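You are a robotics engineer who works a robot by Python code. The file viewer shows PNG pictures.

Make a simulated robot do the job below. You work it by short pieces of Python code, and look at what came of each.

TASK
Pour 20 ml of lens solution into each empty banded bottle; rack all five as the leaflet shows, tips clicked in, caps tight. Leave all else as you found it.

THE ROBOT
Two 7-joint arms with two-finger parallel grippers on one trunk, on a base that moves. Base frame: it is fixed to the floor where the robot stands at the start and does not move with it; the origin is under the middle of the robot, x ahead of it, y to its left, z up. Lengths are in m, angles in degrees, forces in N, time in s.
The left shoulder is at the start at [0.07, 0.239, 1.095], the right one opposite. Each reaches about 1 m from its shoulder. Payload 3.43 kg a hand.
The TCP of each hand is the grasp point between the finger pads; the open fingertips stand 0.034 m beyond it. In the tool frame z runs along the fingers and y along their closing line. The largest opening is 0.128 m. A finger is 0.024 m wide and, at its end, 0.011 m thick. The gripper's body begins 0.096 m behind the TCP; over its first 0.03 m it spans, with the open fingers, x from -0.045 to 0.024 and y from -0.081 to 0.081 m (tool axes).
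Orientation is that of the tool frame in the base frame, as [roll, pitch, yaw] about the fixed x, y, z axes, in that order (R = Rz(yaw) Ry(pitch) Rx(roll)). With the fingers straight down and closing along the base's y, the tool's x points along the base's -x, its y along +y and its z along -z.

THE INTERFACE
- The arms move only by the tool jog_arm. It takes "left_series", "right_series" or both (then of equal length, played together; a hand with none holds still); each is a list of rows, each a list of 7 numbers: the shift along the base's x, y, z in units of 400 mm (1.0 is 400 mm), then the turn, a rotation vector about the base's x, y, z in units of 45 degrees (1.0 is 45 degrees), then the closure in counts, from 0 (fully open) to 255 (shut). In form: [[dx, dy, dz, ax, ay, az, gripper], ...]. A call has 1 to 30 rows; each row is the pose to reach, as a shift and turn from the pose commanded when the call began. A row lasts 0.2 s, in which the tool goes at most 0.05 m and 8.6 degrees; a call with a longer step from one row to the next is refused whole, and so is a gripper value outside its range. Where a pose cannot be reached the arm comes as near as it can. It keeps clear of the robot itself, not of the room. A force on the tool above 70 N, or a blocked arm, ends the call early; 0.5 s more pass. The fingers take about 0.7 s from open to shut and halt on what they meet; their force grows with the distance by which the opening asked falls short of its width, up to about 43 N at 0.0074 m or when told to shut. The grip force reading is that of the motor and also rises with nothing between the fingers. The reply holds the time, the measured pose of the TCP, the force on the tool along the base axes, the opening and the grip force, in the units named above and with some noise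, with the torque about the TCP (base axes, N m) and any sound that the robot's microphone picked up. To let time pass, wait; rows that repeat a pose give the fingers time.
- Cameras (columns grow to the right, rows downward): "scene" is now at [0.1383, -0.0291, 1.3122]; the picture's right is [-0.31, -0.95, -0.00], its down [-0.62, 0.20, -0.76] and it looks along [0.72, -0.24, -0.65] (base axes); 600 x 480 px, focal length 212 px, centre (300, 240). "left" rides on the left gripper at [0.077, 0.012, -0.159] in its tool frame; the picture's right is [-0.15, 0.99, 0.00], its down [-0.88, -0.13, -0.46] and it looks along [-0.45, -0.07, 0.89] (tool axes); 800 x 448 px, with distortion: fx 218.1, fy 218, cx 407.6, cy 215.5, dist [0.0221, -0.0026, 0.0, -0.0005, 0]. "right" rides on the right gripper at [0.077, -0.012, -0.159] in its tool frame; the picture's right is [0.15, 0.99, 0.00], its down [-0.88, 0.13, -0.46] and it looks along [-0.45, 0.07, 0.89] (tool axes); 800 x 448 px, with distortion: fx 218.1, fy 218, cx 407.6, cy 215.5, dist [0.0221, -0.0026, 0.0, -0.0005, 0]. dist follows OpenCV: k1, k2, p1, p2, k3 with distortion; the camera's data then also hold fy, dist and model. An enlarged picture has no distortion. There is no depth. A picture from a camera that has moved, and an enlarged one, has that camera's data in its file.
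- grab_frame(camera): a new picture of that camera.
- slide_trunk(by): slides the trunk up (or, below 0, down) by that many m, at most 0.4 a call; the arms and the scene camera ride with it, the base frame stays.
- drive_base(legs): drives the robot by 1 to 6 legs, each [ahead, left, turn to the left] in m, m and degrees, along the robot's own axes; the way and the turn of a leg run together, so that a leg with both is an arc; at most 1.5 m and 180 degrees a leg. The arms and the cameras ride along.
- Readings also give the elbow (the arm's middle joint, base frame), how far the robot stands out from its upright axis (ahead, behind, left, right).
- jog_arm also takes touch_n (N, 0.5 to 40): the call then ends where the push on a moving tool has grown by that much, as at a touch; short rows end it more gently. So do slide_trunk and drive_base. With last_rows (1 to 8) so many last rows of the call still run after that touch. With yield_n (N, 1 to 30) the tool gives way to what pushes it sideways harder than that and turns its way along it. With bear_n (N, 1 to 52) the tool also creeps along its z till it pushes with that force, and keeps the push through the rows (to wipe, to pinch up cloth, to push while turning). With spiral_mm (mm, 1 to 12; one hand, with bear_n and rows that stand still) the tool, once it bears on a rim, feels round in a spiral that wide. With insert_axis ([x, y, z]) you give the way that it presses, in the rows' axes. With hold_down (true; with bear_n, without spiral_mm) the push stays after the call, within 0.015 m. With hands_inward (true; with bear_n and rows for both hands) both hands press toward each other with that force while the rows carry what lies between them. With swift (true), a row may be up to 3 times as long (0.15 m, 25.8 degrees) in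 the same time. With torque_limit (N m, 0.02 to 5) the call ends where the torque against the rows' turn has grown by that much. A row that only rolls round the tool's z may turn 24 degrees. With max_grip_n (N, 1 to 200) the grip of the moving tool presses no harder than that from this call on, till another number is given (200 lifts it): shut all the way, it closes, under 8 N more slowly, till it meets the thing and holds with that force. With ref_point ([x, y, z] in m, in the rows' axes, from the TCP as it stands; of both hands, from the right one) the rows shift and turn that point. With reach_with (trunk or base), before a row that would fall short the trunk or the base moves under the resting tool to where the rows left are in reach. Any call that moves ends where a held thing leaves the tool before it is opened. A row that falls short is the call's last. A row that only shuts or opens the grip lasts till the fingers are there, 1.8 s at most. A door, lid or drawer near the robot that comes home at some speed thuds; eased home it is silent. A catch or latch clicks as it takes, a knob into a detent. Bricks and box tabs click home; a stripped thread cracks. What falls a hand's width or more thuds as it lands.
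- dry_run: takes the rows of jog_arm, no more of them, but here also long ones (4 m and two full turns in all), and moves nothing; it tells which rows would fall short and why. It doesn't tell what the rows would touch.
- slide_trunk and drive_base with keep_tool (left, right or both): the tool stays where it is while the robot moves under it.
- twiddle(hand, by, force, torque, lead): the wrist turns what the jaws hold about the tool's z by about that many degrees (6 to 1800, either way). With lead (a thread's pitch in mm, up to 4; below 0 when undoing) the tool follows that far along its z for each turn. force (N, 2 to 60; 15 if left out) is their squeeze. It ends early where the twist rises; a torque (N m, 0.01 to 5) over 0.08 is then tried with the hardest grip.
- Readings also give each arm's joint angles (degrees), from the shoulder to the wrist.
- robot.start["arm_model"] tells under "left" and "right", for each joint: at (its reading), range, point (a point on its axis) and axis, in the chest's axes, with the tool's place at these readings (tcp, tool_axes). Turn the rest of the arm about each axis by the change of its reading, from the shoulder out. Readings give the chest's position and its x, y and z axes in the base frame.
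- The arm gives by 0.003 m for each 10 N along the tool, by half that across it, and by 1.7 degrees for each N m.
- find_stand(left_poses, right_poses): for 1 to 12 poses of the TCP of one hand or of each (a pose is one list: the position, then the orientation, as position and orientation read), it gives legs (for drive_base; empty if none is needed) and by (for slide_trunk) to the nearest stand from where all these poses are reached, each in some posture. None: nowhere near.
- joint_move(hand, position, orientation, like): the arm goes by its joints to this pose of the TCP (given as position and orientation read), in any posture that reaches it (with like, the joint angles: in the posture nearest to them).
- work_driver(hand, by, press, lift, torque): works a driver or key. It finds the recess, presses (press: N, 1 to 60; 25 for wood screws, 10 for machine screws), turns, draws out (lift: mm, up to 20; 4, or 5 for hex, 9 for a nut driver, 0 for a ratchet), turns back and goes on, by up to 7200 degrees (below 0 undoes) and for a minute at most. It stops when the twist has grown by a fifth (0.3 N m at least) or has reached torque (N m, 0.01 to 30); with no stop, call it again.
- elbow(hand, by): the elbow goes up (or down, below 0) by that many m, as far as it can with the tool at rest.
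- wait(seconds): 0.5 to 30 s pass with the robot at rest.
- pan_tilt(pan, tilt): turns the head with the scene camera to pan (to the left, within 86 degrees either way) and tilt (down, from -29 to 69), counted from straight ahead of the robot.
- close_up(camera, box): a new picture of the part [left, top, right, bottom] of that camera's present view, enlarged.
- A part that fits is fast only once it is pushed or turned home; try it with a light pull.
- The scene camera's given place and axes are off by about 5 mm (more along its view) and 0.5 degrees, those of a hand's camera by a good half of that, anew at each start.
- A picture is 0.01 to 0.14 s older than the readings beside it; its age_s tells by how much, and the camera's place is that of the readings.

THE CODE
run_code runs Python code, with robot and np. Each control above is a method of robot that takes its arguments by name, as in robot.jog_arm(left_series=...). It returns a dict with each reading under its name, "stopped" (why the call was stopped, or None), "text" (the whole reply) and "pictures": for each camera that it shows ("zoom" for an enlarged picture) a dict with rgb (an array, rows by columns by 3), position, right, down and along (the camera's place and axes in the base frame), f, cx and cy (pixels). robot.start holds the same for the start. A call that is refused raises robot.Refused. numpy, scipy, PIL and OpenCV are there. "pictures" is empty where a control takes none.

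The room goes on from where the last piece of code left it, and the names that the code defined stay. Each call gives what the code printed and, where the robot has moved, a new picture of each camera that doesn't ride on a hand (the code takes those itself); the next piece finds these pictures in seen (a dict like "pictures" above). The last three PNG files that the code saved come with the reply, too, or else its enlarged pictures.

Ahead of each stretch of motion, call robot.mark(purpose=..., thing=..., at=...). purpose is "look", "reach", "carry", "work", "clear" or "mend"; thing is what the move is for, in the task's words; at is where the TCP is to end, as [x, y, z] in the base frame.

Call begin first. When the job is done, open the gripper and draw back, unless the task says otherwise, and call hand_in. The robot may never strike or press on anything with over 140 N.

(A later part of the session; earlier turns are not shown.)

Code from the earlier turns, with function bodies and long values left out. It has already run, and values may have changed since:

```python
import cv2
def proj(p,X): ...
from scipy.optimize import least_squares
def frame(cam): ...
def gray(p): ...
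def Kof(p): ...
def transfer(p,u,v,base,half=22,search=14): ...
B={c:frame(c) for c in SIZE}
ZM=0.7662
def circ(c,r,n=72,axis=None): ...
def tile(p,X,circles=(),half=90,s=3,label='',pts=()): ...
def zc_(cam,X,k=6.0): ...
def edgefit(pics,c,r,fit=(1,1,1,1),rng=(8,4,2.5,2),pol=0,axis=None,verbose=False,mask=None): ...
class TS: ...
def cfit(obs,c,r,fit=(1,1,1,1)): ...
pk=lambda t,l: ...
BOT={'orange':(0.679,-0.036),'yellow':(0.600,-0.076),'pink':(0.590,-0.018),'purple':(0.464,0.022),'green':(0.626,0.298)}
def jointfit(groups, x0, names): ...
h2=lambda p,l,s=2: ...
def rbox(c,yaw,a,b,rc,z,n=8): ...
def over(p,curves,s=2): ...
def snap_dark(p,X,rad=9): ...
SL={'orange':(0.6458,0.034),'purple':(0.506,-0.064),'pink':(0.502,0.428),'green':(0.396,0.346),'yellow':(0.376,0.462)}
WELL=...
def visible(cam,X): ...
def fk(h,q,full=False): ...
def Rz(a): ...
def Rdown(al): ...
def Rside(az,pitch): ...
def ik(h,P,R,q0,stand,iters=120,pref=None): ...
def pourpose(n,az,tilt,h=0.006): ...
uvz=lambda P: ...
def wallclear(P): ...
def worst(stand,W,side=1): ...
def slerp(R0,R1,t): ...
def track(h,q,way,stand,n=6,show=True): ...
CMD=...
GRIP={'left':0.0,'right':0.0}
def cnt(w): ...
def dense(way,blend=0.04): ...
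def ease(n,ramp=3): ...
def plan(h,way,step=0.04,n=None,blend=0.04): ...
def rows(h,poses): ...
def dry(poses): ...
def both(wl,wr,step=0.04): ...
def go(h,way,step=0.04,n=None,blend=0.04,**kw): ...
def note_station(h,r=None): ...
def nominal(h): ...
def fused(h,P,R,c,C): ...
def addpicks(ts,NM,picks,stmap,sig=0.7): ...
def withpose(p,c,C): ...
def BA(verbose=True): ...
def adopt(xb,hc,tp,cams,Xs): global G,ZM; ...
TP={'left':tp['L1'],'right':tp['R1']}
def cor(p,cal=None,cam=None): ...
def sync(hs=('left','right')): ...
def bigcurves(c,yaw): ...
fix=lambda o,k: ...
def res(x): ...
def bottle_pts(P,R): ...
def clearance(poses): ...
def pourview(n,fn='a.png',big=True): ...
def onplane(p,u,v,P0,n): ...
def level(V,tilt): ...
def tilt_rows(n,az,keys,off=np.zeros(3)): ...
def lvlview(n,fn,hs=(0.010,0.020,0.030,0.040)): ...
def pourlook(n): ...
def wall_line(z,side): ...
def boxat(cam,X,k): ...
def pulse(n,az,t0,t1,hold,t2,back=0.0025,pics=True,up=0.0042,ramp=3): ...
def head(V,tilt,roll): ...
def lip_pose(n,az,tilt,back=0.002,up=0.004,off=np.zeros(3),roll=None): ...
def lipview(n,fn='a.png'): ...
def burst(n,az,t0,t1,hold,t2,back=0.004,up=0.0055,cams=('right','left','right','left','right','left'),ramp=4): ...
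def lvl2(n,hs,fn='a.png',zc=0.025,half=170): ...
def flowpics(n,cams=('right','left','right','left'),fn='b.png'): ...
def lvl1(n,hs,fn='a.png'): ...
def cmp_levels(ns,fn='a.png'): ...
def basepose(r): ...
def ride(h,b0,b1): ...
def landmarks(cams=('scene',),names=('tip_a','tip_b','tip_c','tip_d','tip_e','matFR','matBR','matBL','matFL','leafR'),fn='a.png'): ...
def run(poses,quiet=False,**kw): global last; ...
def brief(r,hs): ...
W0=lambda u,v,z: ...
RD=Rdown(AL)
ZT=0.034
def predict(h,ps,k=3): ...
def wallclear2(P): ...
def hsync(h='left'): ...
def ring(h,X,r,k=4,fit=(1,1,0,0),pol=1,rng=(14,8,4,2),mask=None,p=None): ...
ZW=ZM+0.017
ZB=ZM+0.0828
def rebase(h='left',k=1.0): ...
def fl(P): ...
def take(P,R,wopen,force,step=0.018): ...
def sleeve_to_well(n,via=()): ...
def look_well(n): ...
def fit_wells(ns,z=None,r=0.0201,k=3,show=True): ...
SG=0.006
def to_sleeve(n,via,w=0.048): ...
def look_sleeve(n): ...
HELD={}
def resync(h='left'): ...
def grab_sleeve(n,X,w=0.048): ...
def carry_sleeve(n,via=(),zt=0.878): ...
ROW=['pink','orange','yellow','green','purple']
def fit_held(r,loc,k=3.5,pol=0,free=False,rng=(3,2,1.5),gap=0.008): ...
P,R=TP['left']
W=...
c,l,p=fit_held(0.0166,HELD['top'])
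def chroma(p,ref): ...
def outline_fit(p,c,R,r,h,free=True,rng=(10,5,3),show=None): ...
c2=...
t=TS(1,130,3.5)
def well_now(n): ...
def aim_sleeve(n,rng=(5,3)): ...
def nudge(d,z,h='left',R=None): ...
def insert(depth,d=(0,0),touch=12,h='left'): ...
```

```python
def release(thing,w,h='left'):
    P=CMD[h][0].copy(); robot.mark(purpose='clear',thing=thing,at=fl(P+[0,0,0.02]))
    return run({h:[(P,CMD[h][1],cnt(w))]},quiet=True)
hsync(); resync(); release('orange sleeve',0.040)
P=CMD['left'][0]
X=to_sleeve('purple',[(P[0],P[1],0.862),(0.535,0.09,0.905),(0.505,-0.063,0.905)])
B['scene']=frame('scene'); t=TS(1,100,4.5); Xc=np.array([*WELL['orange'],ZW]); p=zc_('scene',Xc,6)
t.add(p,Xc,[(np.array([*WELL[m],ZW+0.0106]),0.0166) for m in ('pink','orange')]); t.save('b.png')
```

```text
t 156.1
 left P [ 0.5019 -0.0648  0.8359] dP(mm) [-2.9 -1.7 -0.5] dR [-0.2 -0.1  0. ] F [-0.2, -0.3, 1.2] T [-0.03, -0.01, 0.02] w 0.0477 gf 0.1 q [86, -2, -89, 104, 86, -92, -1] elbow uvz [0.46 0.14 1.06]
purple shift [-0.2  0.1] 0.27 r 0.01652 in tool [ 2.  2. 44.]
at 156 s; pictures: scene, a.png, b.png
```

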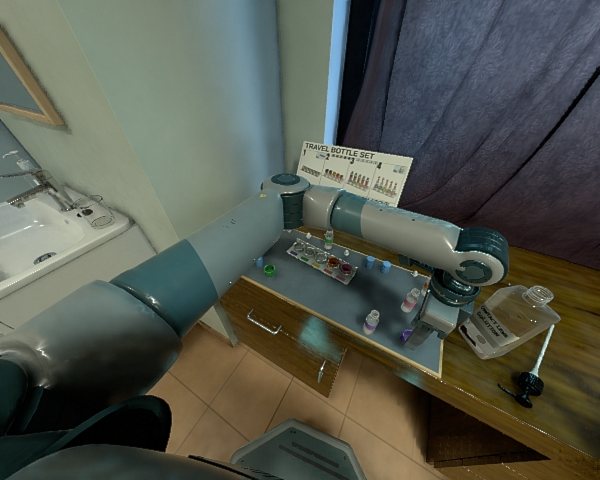

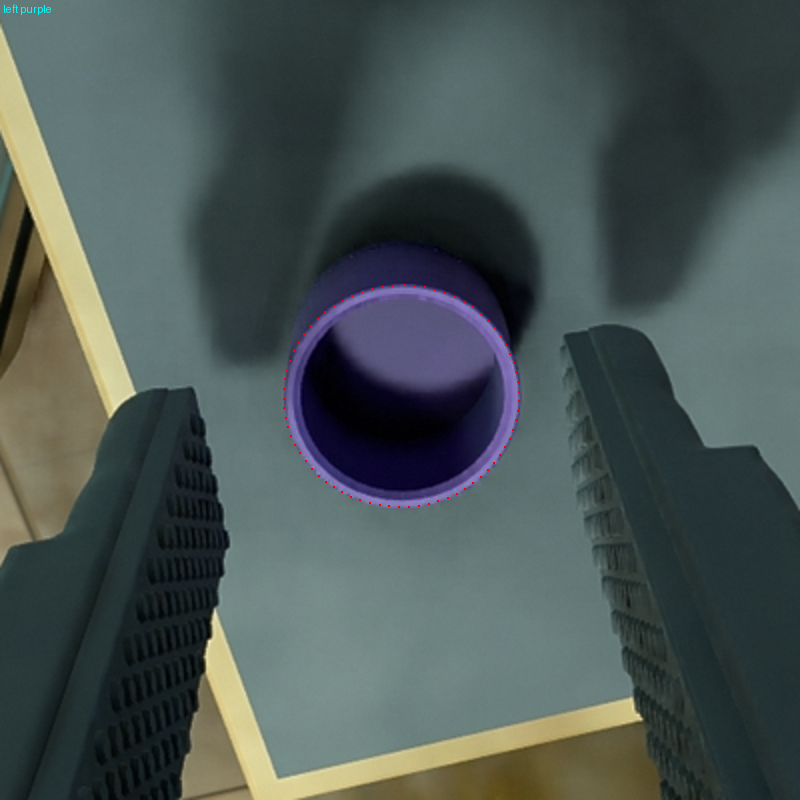

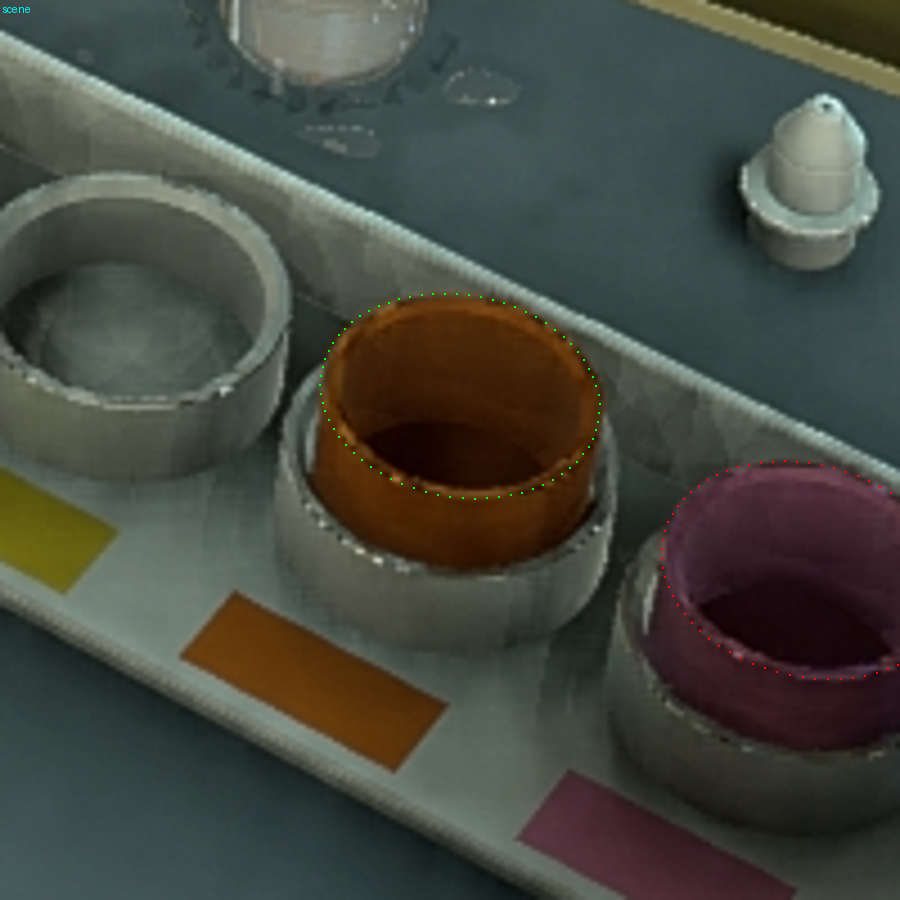

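```python
def grab_sleeve(n,X,w=0.048):
    resync(); P=X+[0,0,ZT-SG]; take(P,RD,w,20)
    P,R=hsync(); top=P+R@[0,0,ZT-SG]; p=zc_('left',top,3.5)
    c,e,_=outline_fit(p,top,R,0.0166,0.0238,False); HELD['top']=R.T@(c-P); print('held top in tool',(HELD['top']*1000).round(1),round(e,2))
    resync()
def carry_sleeve(n,via=(),z0=0.878,z1=0.862,gap=0.008):
    P0=CMD['left'][0].copy(); off=RD@HELD['top']; hov=np.array([*WELL[n],ZW+gap+0.0238])-off
    robot.mark(purpose='carry',thing=n+' sleeve into its well',at=fl(hov-[0,0,gap+0.011]))
    way=[(np.array([P0[0],P0[1],z0]),RD,None,0.03)]+[(np.array(v),RD,None,0.03) for v in via]+[(np.array([hov[0],hov[1],z1]),RD,None,0.02),(hov,RD)]
    go('left',way,0.042); return aim_sleeve(n)
grab_sleeve('purple',X)
d=carry_sleeve('purple',via=[(0.52,0.07,0.915)],z0=0.915,z1=0.875)
```

```text
t 158.3
 left P [ 0.5046 -0.0625  0.8211] dP(mm) [0.  0.5 0.7] dR [-0.   0.2  0. ] F [0.11, 0.07, -0.2] T [0.0, 0.02, -0.05] w 0.0325 gf 21.4 q [85, -2, -90, 103, 85, -91, -2] elbow uvz [0.46 0.14 1.05]
held top in tool [ 0.2  0.1 28. ] 0.65
t 161.9
 left P [0.5404 0.3576 0.8464] dP(mm) [1.1 1.4 1. ] dR [0.1 0.2 0. ] F [-0.3, -0.3, 0.0] T [-0.01, -0.02, -0.03] w 0.0325 gf 21.3 q [86, 37, -85, 92, 87, -92, -52] elbow uvz [0.35 0.41 1.07]
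top in tool [-0.3 -0.  29. ] 0.24 bottom - well (mm) [0.5 1.2 9.1]
at 162 s; pictures: scene, a.png
```

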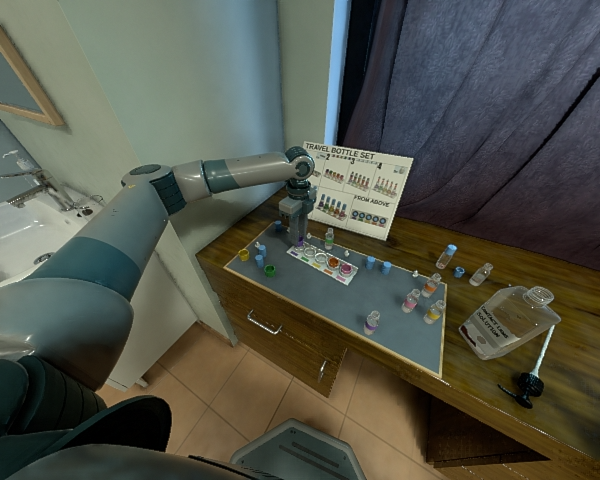

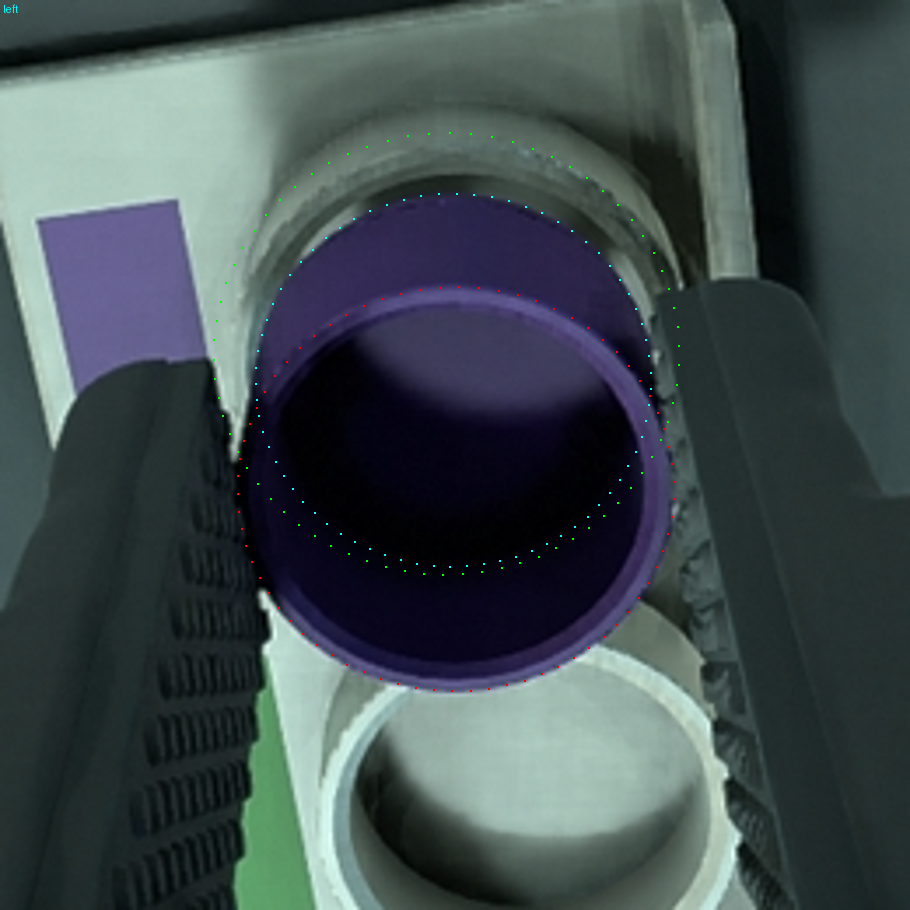

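```python
P,R=TP['left']; top=P+R@HELD['top']; p=zc_('left',top-[0,0,0.012],3.5)
c,e,_=outline_fit(p,top,R,0.0166,0.0238,False); bot=c+R[:,2]*0.0238
Wg=np.array([*WELL['green'],ZW]); pg=zc_('left',Wg,3.5)
mk=lambda p,Q:(((Q-Wg)@R[:,0]<0.013)&((Q-Wg)@R[:,1]<0.012))*1.0
xg,eg=edgefit([pg],Wg,0.0203,(1,1,0,0),rng=(10,6,3,2),pol=1,mask=mk); print('green',(xg[:3]-Wg)*1000,eg)
xg2,eg=edgefit([pg],xg[:3],0.0203,(1,1,1,0),rng=(2,2),pol=1,mask=mk); print('green z free',(xg2[:3]-Wg)*1000,eg)
W=np.array([*WELL['purple'],ZW])+np.r_[(xg[:2]-Wg[:2]),0]
near=lambda p,Q:((Q-W)@R[:,0]>0.009)*1.0
xi,ei=edgefit([p],W-[0,0,0.0017],0.0171,(1,1,0,0),rng=(5,3,2),pol=-1,mask=near); print('own inner',(xi[:2]-WELL['purple'])*1000,ei)
print('bottom - well',((bot-W)*1000).round(1))
t=TS(2,110,3); t.add(p,c-[0,0,0.012],[(W,0.0203),(xi[:3],0.0171),(bot,0.0166)]); t.add(pg,Wg,[(xg[:3],0.0203),(xg[:3]-[0,0,0.0017],0.0171)]); t.save('a.png')
```

```text
green [-0.2478 -1.0568  0.    ] 0.0
green z free [ 0.449   9.4274 15.3414] 0.0
own inner [ 1.417 -0.672] 0.0
bottom - well [ 0.8  2.6 10.1]
at 162 s; pictures: a.png
```

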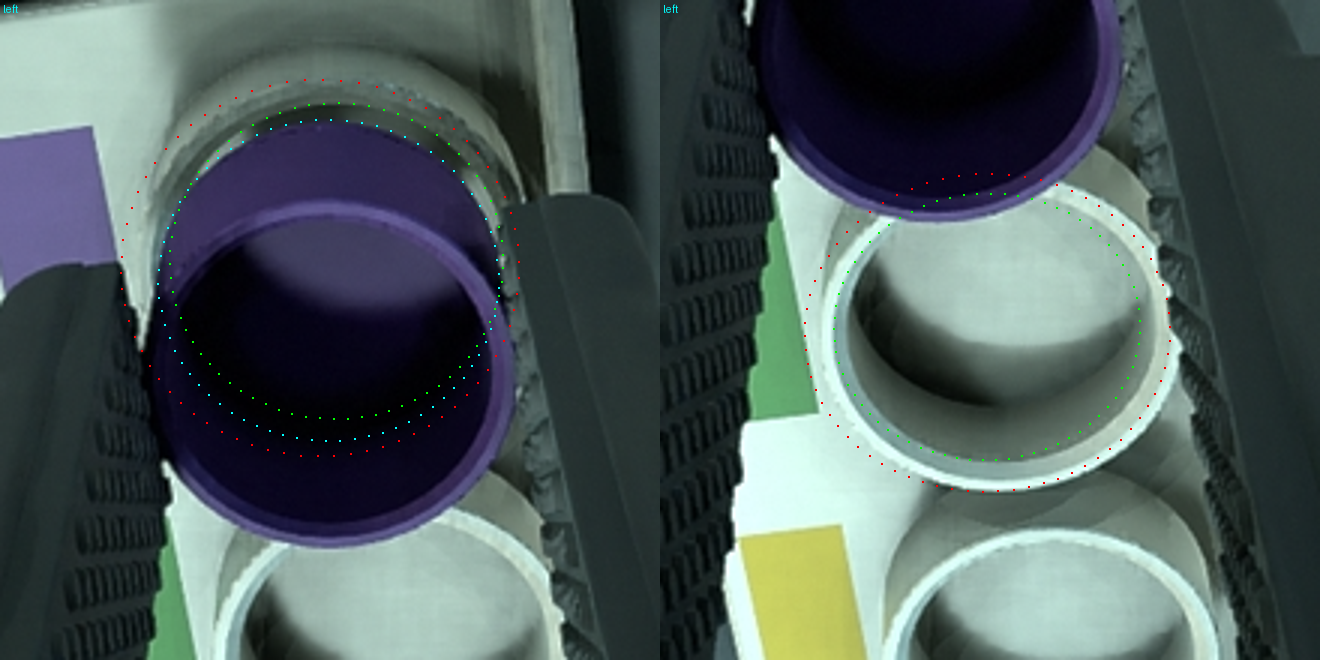

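```python
def aim_sleeve(n,rng=(5,3)):
    P,R=hsync(); top=P+R@HELD['top']; p=zc_('left',top-[0,0,0.012],3.5)
    c,e,_=outline_fit(p,top,R,0.0166,0.0238,False,rng); W=well_now(n); bot=c+R[:,2]*0.0238
    near=lambda p,Q:((Q-W)@R[:,0]>0.009)*1.0
    xi,ei=edgefit([p],W-[0,0,0.0017],0.0171,(1,1,0,0),rng=(7,4,2),pol=-1,mask=near); Wi=xi[:3]+[0,0,0.0017]
    t=TS(1,130,3); t.add(p,c-[0,0,0.008],[(c,0.0166),(W if n!='purple' else Wi,0.0203),(bot,0.0166),(xi[:3],0.0171)]); t.save('a.png')
    print('top in tool',(R.T@(c-P)*1000).round(1),round(e,2),'bottom - well (mm)',((bot-W)*1000).round(1),'by own edge',((bot-Wi)*1000).round(1))
    return bot-(Wi if n=='purple' else W)
nudge(np.array([-0.0009,0.0022,0.0097]),0.003)
d=aim_sleeve('purple')
if np.hypot(*d[:2])<0.0008:
    robot.mark(purpose='work',thing='slide the purple sleeve into its well',at=fl(CMD['left'][0]-[0,0,0.015]))
    r=insert(TP['left'][0][2]-0.8258)
```

```text
t 162.8
 left P [0.5409 0.3561 0.8388] dP(mm) [0.7 2.1 0.1] dR [-0.   0.2  0. ] F [0.5, 0.4, -0.3] T [-0.01, 0.02, 0.03] w 0.0325 gf 20.6 q [85, 37, -85, 91, 86, -92, -52] elbow uvz [0.35 0.41 1.07]
top in tool [ 0.  0. 28.] 0.27 bottom - well (mm) [ 1.5 -0.4  2. ] by own edge [ 2.9 -0.8  2. ]
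at 163 s; pictures: scene, a.png
```

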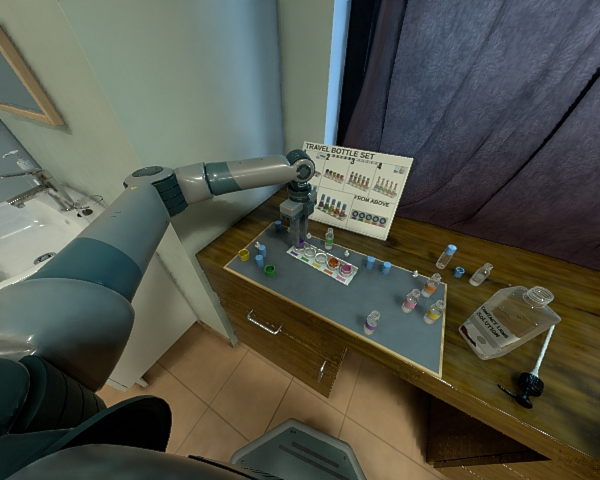

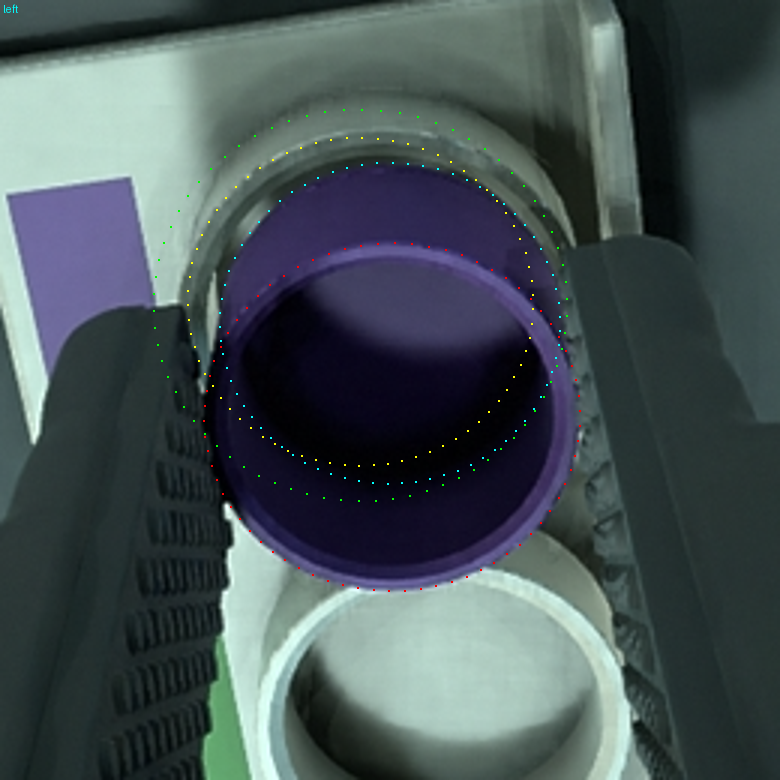

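```python
def insert(depth,d=(0,0),touch=12,h='left'):
    P=CMD[h][0].copy(); R=CMD[h][1]; n=int(np.ceil(depth/0.0045)); ps=[]
    if np.hypot(*d[:2])>0.0004: ps=[(P-[d[0],d[1],0.0005],R,GRIP[h])]
    return run({h:ps+[(P-[d[0],d[1],depth*(i+1)/n],R,GRIP[h]) for i in range(n)]},touch_n=touch)
robot.mark(purpose='work',thing='slide the purple sleeve into its well',at=fl(CMD['left'][0]-[0,0,0.013]))
r=insert(0.0135,(0.0004,0.0012))
```

```text
t 164.0
 left P [0.5387 0.3556 0.8267] dP(mm) [-1.1  2.8  1.5] dR [-0.   0.2  0.1] F [0.0, -0.4, 0.2] T [-0.01, -0.03, -0.02] w 0.0325 gf 20.7 q [84, 37, -85, 92, 85, -91, -52] elbow uvz [0.35 0.41 1.06]
at 164 s; pictures: scene
```

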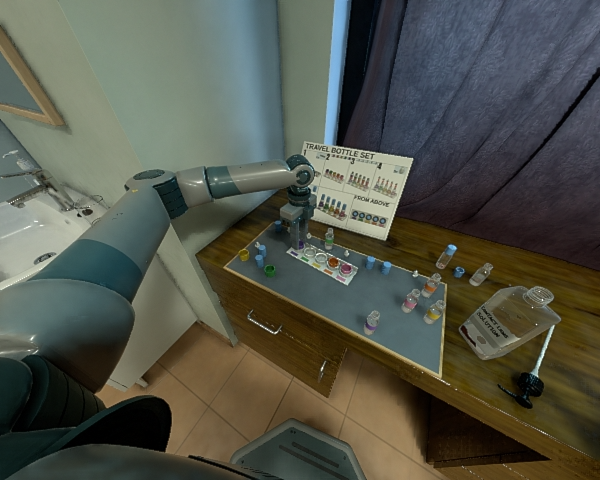

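```python
hsync(); resync(); release('purple sleeve',0.040)
P=CMD['left'][0]
X=to_sleeve('green',[(P[0],P[1],0.855),(0.41,0.344,0.855)])
```

```text
t 166.5
 left P [0.3965 0.3428 0.8341] dP(mm) [ 0.8  0.2 -2.3] dR [-0.2 -0.1  0.1] F [0.9, 0.9, 0.4] T [0.02, -0.02, -0.01] w 0.0477 gf 0.1 q [82, 53, -84, 119, 86, -91, -41] elbow uvz [0.26 0.48 1.06]
green shift [-0.3 -1.1] 0.14 r 0.01654 in tool [-0.2 -1.5 42.4]
at 166 s; pictures: scene, a.png
```

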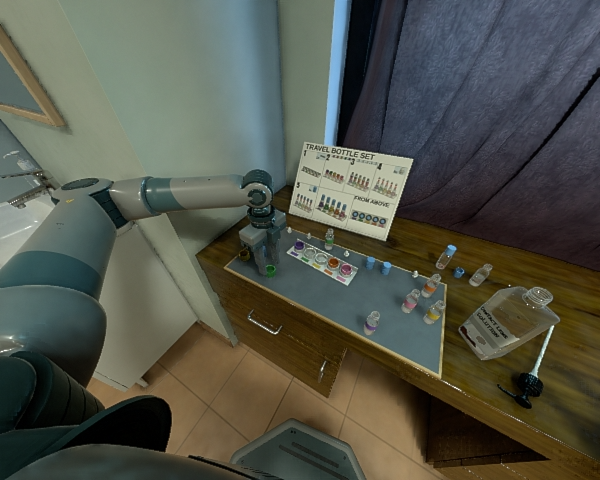

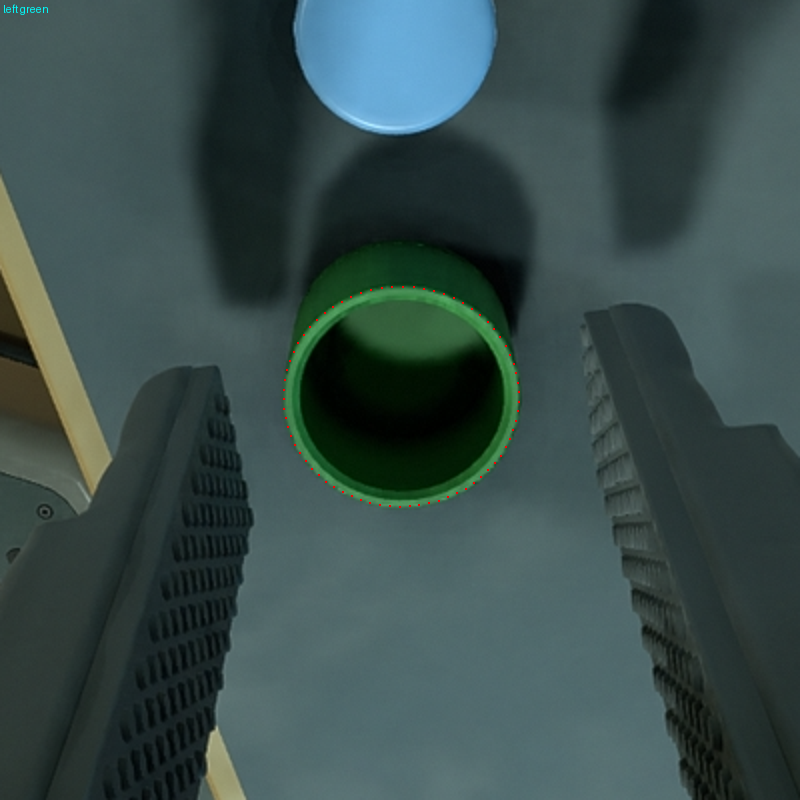

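```python
grab_sleeve('green',X)
d=carry_sleeve('green',z0=0.858,z1=0.858)
```

```text
t 169.0
 left P [0.3963 0.3418 0.8191] dP(mm) [ 0.9  0.3 -1.3] dR [-0.2 -0.   0.2] F [-0.29, 0.08, 0.28] T [0.01, -0.01, 0.0] w 0.0318 gf 21.1 q [81, 53, -85, 119, 84, -91, -41] elbow uvz [0.26 0.48 1.06]
held top in tool [ 0.8 -0.1 28. ] 0.55
t 171.3
 left P [0.5477 0.3092 0.8453] dP(mm) [ 0.8 -0.8 -0.1] dR [-0.   0.1  0. ] F [-0.3, 0.3, 0.2] T [0.0, -0.01, -0.02] w 0.0318 gf 20.7 q [86, 34, -85, 94, 87, -92, -46] elbow uvz [0.37 0.39 1.07]
purple shift mm [ 0.74 -1.9 ] r 0.0203 0.15
top in tool [ 0.8 -0.2 28. ] 0.47 bottom - well (mm) [-0.8  1.1  8.4] by own edge [-0.7  1.6  8.4]
at 171 s; pictures: scene, b.png, a.png
```

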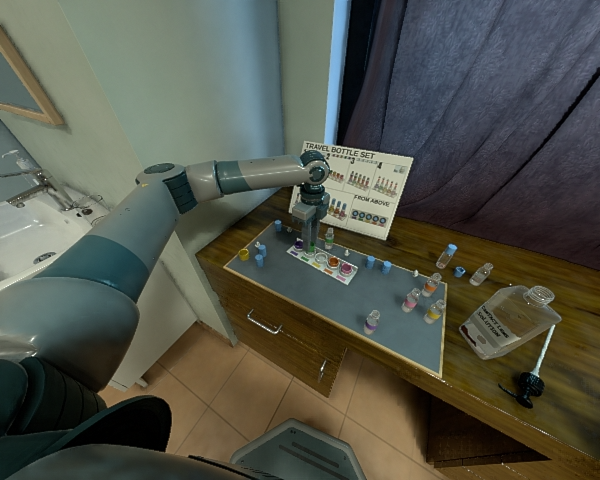

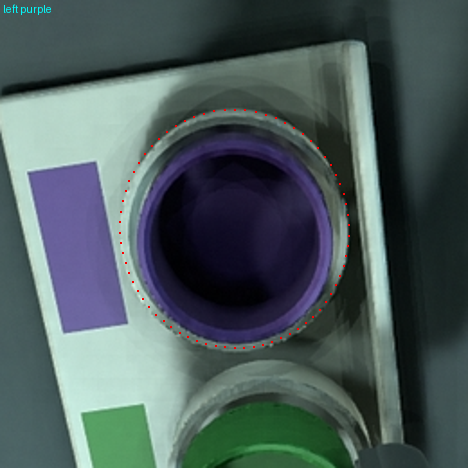

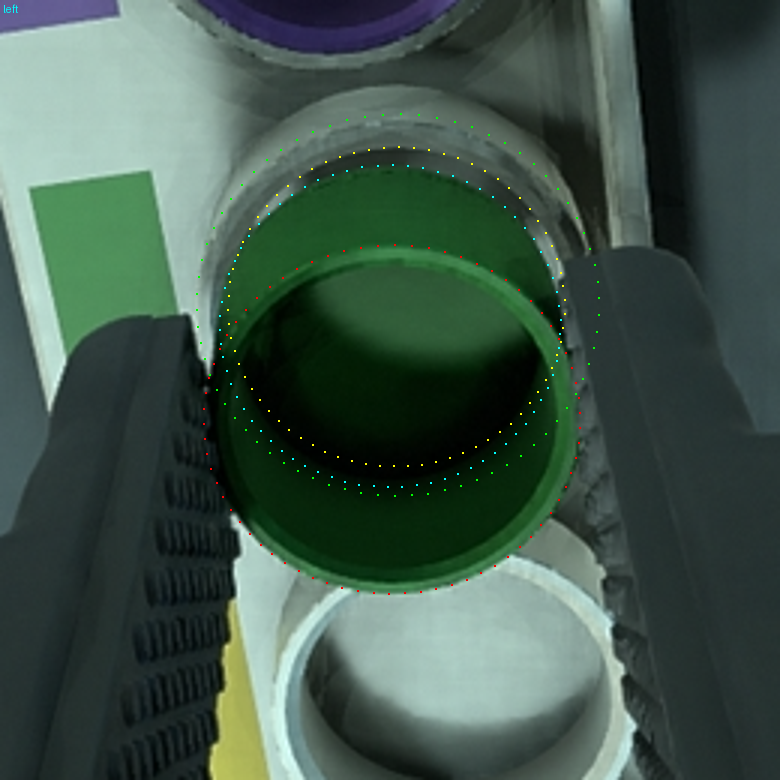

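```python
def slide_in(d,depth,touch=12,h='left'):
    "d: side offset and height over the rim; depth: how far below the rim to end"
    P=CMD[h][0].copy(); R=CMD[h][1]; g=GRIP[h]; up=max(d[2]-0.003,0.0005); tot=d[2]+depth
    ps=[(P-[d[0]*0.8,d[1]*0.8,up*0.4],R,g),(P-[d[0],d[1],up],R,g)]; n=int(np.ceil((tot-up)/0.0048))
    ps+=[(P-[d[0],d[1],up+(tot-up)*(i+1)/n],R,g) for i in range(n)]
    return run({h:ps},touch_n=touch)
robot.mark(purpose='work',thing='slide the green sleeve into its well',at=fl(CMD['left'][0]-[0,0,0.0195]))
r=slide_in(np.array([-0.0008,0.0015,0.0084]),0.011)
```

```text
t 172.8
 left P [0.5472 0.3091 0.8269] dP(mm) [-0.5  0.6  0.9] dR [-0.   0.1  0.1] F [0.4, 0.7, 0.1] T [0.0, 0.0, 0.01] w 0.0318 gf 20.7 q [84, 34, -86, 94, 85, -91, -46] elbow uvz [0.37 0.39 1.06]
at 173 s; pictures: scene
```

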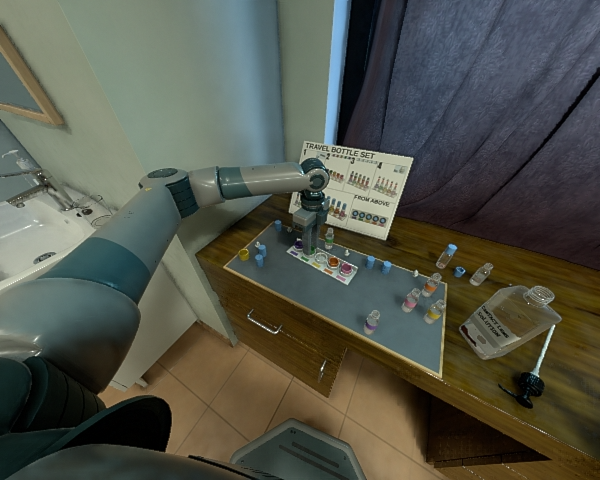

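```python
hsync(); resync(); P=CMD['left'][0]
via=[(P[0],P[1],0.86),(0.385,0.452,0.86)]
ps=plan('left',[(np.array(v),RD,cnt(0.048),0.03) for v in via]+[(np.array([*SL['yellow'],0.82]),RD)],0.045)
print(predict('left',ps))
```

```text
end q [ 85.  62. -90. 109.  87. -87. -60.] err 0.0 elbow [0.2  0.52 1.08] wall clearance 0.023
None
at 173 s; pictures: none, as the robot has not moved
```

```python
release('green sleeve',0.040)
X=to_sleeve('yellow',via)
```

```text
t 176.1
 left P [0.377  0.4641 0.8346] dP(mm) [ 1.1  4.1 -1.8] dR [-0.2 -0.   0. ] F [-0.5, 0.9, -0.7] T [-0.01, 0.0, 0.04] w 0.0477 gf 0.1 q [82, 62, -83, 109, 86, -91, -61] elbow uvz [0.2  0.51 1.07]
yellow shift [ 1.4 -0.4] 0.21 r 0.01653 in tool [-4.   0.2 42.4]
at 176 s; pictures: scene, a.png
```

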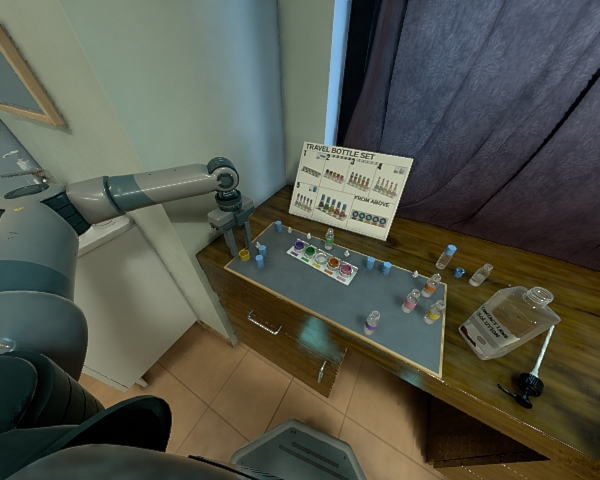

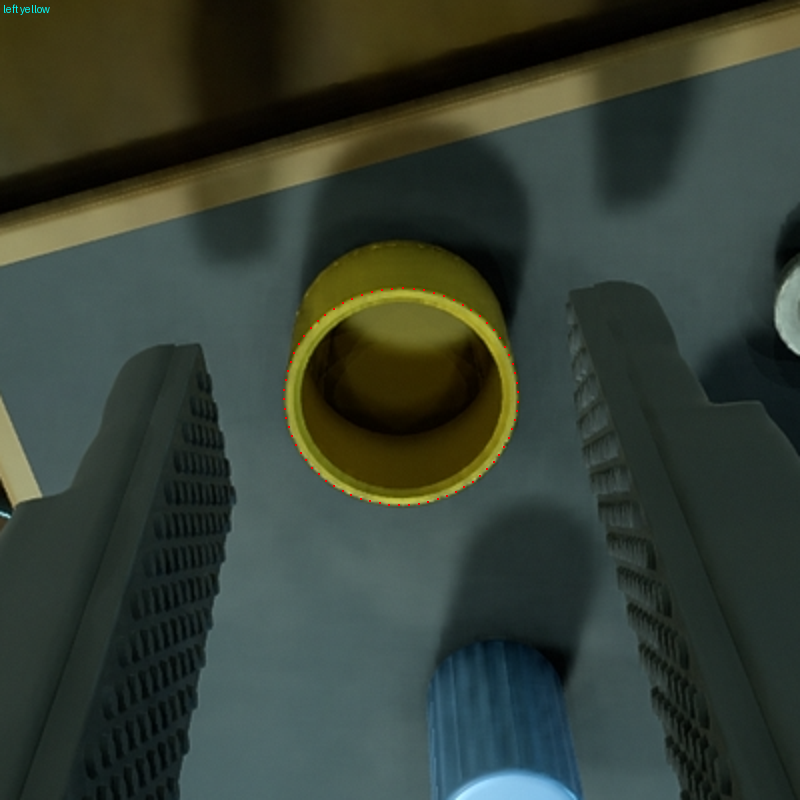

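```python
grab_sleeve('yellow',X)
d=carry_sleeve('yellow',z0=0.878,z1=0.868)
```

```text
t 178.3
 left P [0.3761 0.4593 0.82  ] dP(mm) [-1.2 -0.3 -0.4] dR [-0.1  0.2  0.1] F [0.19, -0.12, 0.11] T [0.01, 0.0, 0.0] w 0.0322 gf 16.4 q [83, 62, -86, 109, 86, -89, -60] elbow uvz [0.2  0.51 1.07]
held top in tool [ 0.6 -0.1 28. ] 0.47
t 181.1
 left P [0.5526 0.2618 0.8458] dP(mm) [-1.5 -2.9  0.4] dR [-0.2 -0.3  0. ] F [0.8, 0.0, -0.7] T [-0.05, 0.02, 0.0] w 0.0322 gf 16.4 q [85, 30, -85, 96, 86, -93, -40] elbow uvz [0.39 0.37 1.07]
green shift mm [ 0.22 -0.24] r 0.0205 0.21
purple shift mm [ 0.12 -0.38] r 0.02042 0.1
top in tool [ 0.5 -0.3 28. ] 0.33 bottom - well (mm) [-1.5 -2.5  8.7] by own edge [-1.5 -2.2  8.7]
at 181 s; pictures: scene, b.png, a.png
```

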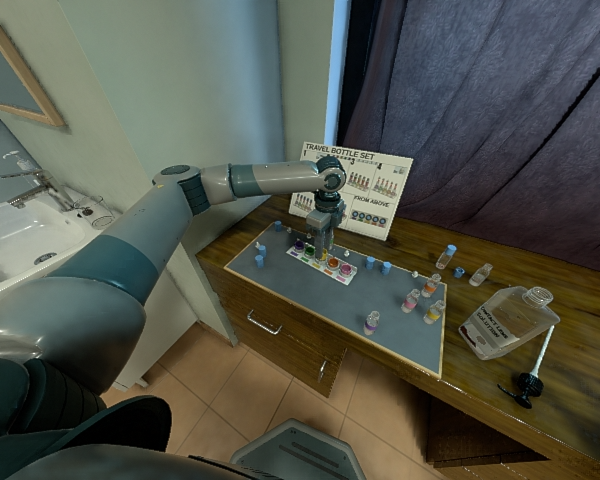

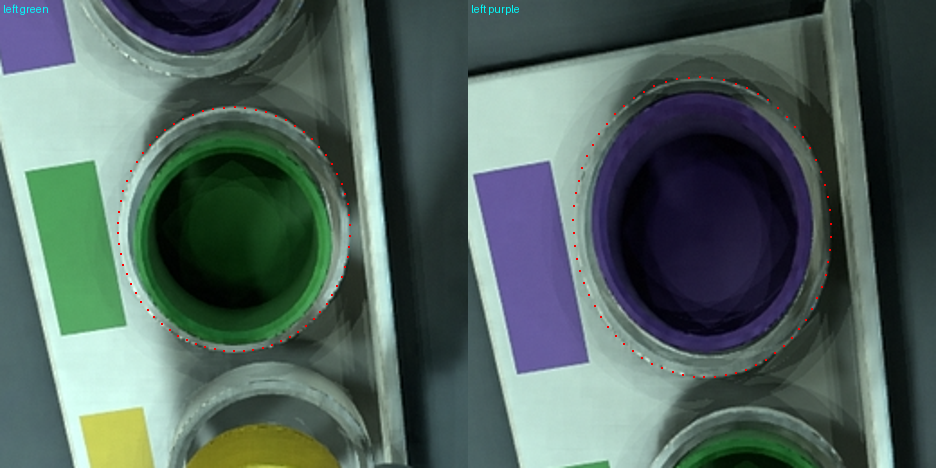

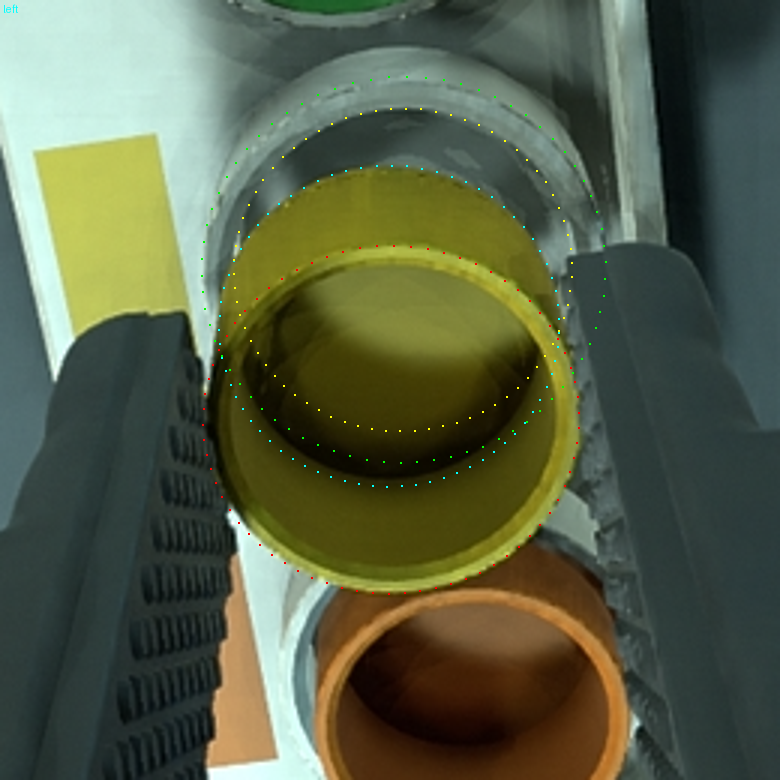

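```python
robot.mark(purpose='work',thing='slide the yellow sleeve into its well',at=fl(CMD['left'][0]-[0,0,0.0197]))
r=slide_in(np.array([-0.0014,-0.0024,0.0087]),0.011)
```

```text
t 182.8
 left P [0.5558 0.265  0.8251] dP(mm) [ 0.3 -2.1 -0.6] dR [0. 0. 0.] F [-0.1, -0.9, -0.9] T [-0.07, 0.01, 0.01] w 0.0320 gf 20.7 q [84, 29, -86, 95, 84, -91, -42] elbow uvz [0.39 0.36 1.05]
at 183 s; pictures: scene
```

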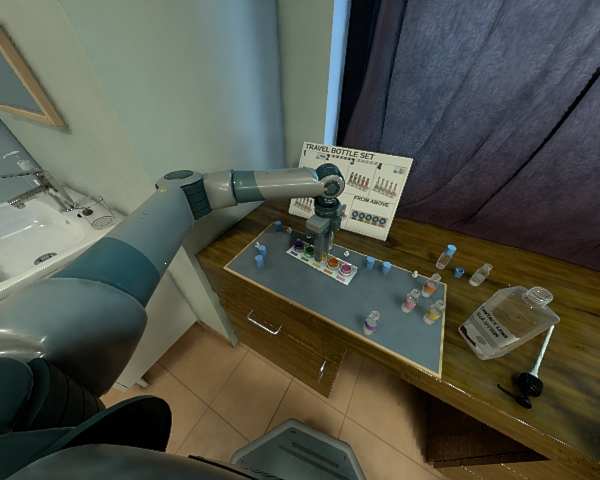

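```python
print(BOT)
BG=0.074   # TCP height over a bottle's base when gripped
def to_bottle(n,via,w=0.048):
    hov=np.array([*BOT[n][:2],ZM+BG+0.018])
    robot.mark(purpose='reach',thing=n+' bottle',at=fl(hov-[0,0,0.018]))
    go('left',[(np.array(v),RD,cnt(w),0.025) for v in via]+[(hov,RD,cnt(w))],0.045)
    return look_bottle(n)
def look_bottle(n):
    P,R=hsync(); X=np.array([*BOT[n][:2],ZB]); p=zc_('left',X-[0,0,0.04],3)
    t=TS(1,170,2.6); t.add(p,X-[0,0,0.04],[(X,0.0085),(X-[0,0,0.0828-0.032],0.0141),(X-[0,0,0.0828],0.014)],n); t.save('a.png')
    return p
hsync(); resync(); release('yellow sleeve',0.040); P=CMD['left'][0]
p=to_bottle('pink',[(P[0],P[1],0.862),(0.577,0.06,0.90),(0.585,-0.021,0.90)])
B['scene']=frame('scene'); t=TS(1,220,2.2); Xc=np.array([*WELL['yellow'],ZW]); ps_=zc_('scene',Xc,5)
t.add(ps_,Xc,[(np.array([*WELL[m],ZW+0.0106]),0.0166) for m in ROW]); t.save('b.png')
```

```text
{'orange': array([ 0.6743, -0.0386]), 'yellow': array([ 0.5971, -0.0767]), 'pink': array([ 0.5857, -0.0207]), 'purple': array([0.4593, 0.0202]), 'green': array([0.6229, 0.2892])}
t 186.3
 left P [ 0.5854 -0.0212  0.8598] dP(mm) [-0.3 -0.5 -0.8] dR [-0.1 -0.1  0. ] F [-0.1, -0.6, -0.1] T [0.01, 0.0, 0.03] w 0.0471 gf 0.1 q [87, -2, -86, 89, 87, -94, -17] elbow uvz [0.47 0.15 1.07]
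at 186 s; pictures: scene, a.png, b.png
```

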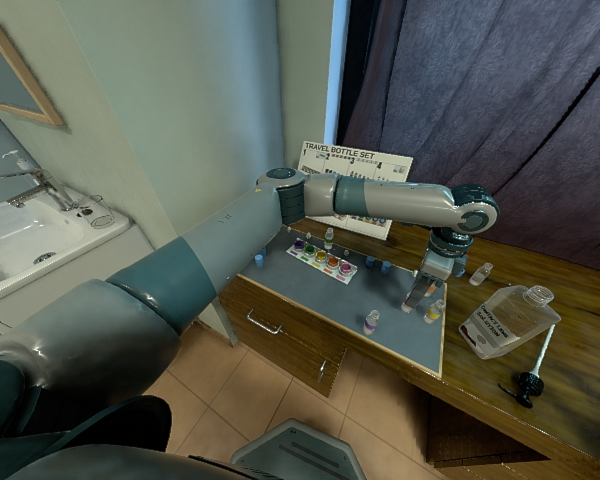

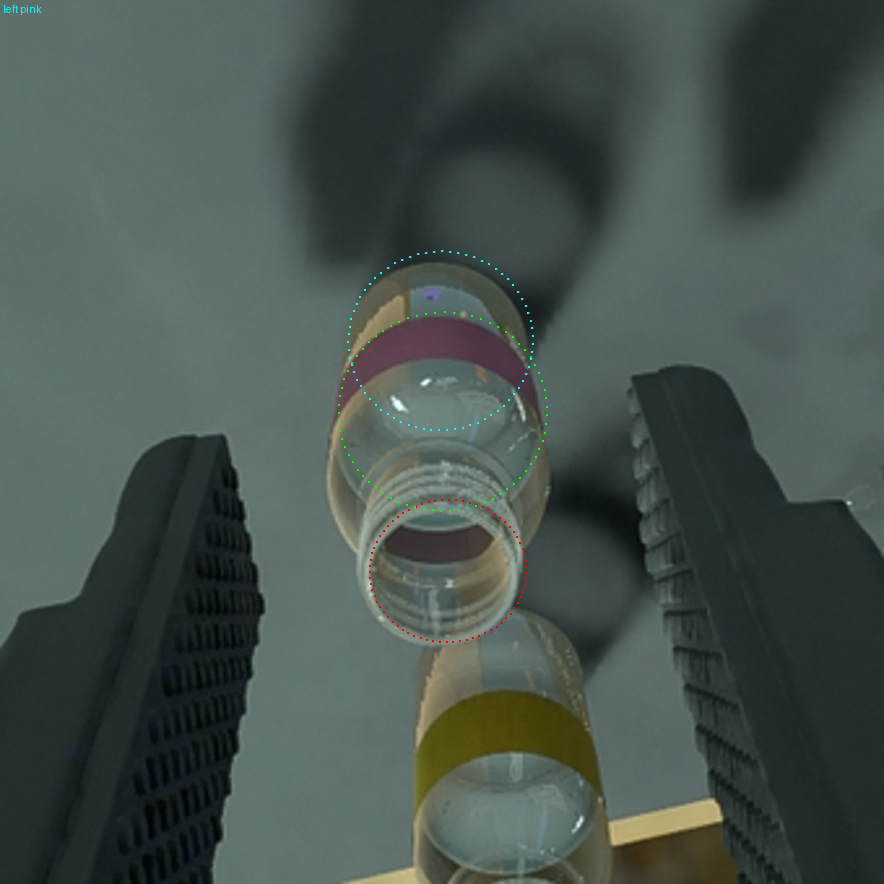

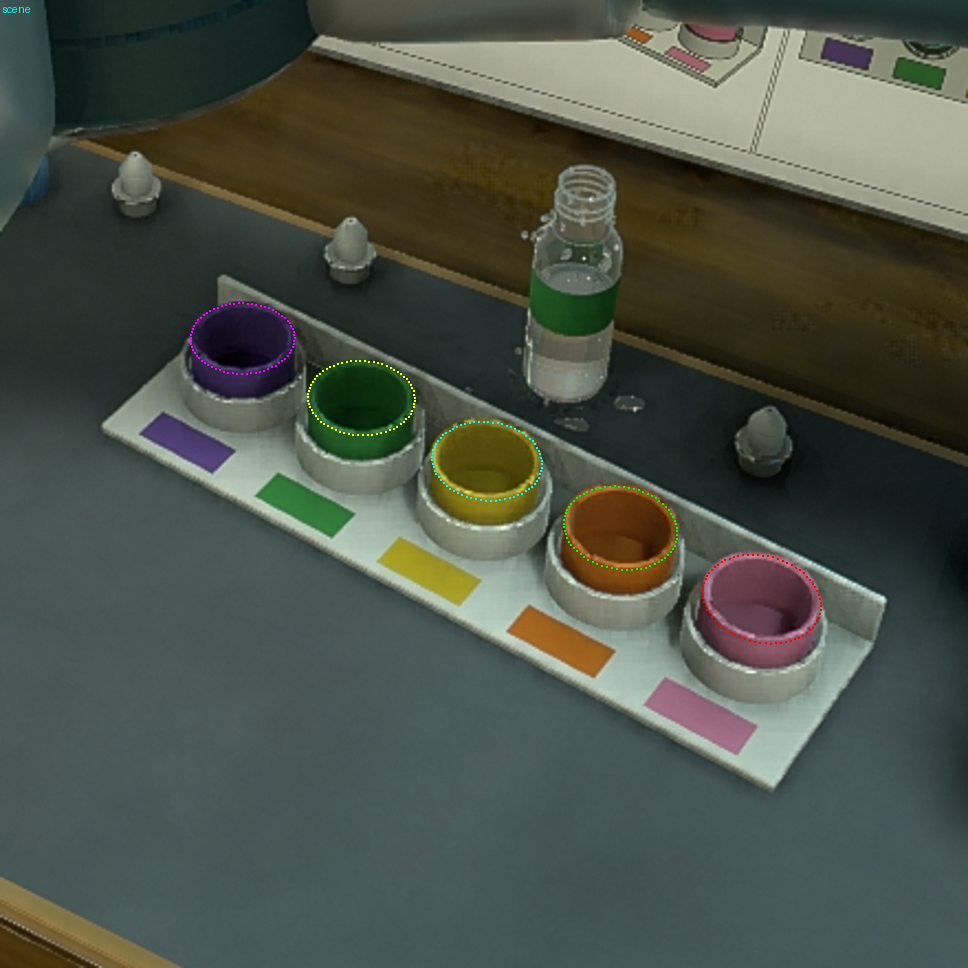

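```python
def band_fit(p,base,R,rng=(8,4,2.5),fit=(1,1,0),rb=0.0141,hs=(0.032,0.049)):
    "bottle with base centre base, axis -R[:,2]: the band's two near arcs, by colour"
    im=np.asarray(p['rgb']).astype('float32')+4; ch=im/im.sum(2,keepdims=True); up=-R[:,2]
    a=np.radians(np.arange(-30,31,5)); q=proj(p,base+up*np.mean(hs)+rb*(np.outer(np.cos(a),R[:,0])+np.outer(np.sin(a),R[:,1]))).astype(int)
    ref=np.median(ch[q[:,1],q[:,0]],0); d=np.linalg.norm(ch-ref,axis=2); d0=np.linalg.norm(ref-1/3)
    D=cv2.GaussianBlur(np.clip(d/d0,0,1).astype('float32'),(0,0),0.7)
    a=np.radians(np.arange(-54,67,3)); U=np.outer(np.cos(a),R[:,0])+np.outer(np.sin(a),R[:,1]); fit=np.array(fit,float)
    arcs=lambda c:[c+up*h+rb*U for h in hs]
    x=np.array(base,float)
    for w in rng:
        data=[]
        for Q,h,sg in zip(arcs(x),hs,(1,-1)):
            uv=proj(p,Q); t=np.gradient(uv,axis=0); n=np.c_[t[:,1],-t[:,0]]; n/=np.linalg.norm(n,axis=1)[:,None]
            if np.mean(np.sum(n*(uv-proj(p,(x+up*h)[None])),1))*sg<0: n=-n
            s=np.arange(-w-1,w+1.01,0.25); S=(uv[:,None]+n[:,None]*s[None,:,None]).astype('float32')
            v=cv2.remap(D,S[...,0],S[...,1],cv2.INTER_LINEAR); g=v[:,8:]-v[:,:-8]; j=g.argmax(1); m=g.max(1)
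            data.append((uv+n*s[4:-4][j][:,None],n,np.clip(m/0.3,0,1)*(j>0)*(j<g.shape[1]-1)))
        def res(y): return np.concatenate([np.sum((proj(p,Q)-e)*n,1)*wt for Q,(e,n,wt) in zip(arcs(x+R@(y*fit)),data)]+[y*1e-3])
        o=least_squares(res,np.zeros(3),x_scale=0.001,loss='cauchy',f_scale=max(0.5,w/4)); x=x+R@(o.x*fit)
    return x,float(np.median(np.abs(o.fun)))
def see_bottle(base,R,fn='a.png',extra=(),k=4):
    p=zc_('left',base-R[:,2]*0.04,k); x,e=band_fit(p,base,R); up=-R[:,2]
    m,em=edgefit([p],x+up*0.0828,0.0087,(1,1,0,0),rng=(4,3,2),pol=1)
    P,Rt=TP['left']; print('base in tool by band',(Rt.T@(x-P)*1000).round(1),round(e,2),'mouth',(Rt.T@(m[:3]-P)*1000).round(1),round(em,2))
    t=TS(1,200,2.2); t.add(p,x+up*0.04,[(m[:3],0.0087),(x+up*0.032,0.0141),(x+up*0.049,0.0141),(x+up*0.002,0.014)]+list(extra)); t.save(fn)
    return x,m[:3],p
X,M,p=see_bottle(np.array([*BOT['pink'],ZM]),RD)
def grab_bottle(n,X,w=0.048):
    resync(); take(X+[0,0,BG],RD,w,20); P,R=hsync(); resync()
    x,m,p=see_bottle(np.r_[(P+R@[0,0,BG])[:2],ZM],RD,'b.png'); HELD['base']=R.T@(x-P); HELD['mouth']=R.T@(m-P); HELD['up']=R.T@[0,0,1.]
grab_bottle('pink',X)
```

```text
base in tool by band [ 0.6 -0.3 91.8] 0.23 mouth [ 1.  -0.4  9. ] 0.28
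t 189.1
 left P [ 0.5858 -0.0205  0.8422] dP(mm) [ 1.   0.9 -0.4] dR [ 0.  -0.2  0. ] F [-0.12, -0.01, 0.14] T [-0.01, 0.01, 0.01] w 0.0271 gf 20.7 q [86, -2, -88, 89, 85, -92, -17] elbow uvz [0.46 0.15 1.07]
base in tool by band [ 0.5 -0.3 74. ] 0.29 mouth [ 0.8  0.  -8.8] 0.26
at 189 s; pictures: scene, a.png, b.png
```

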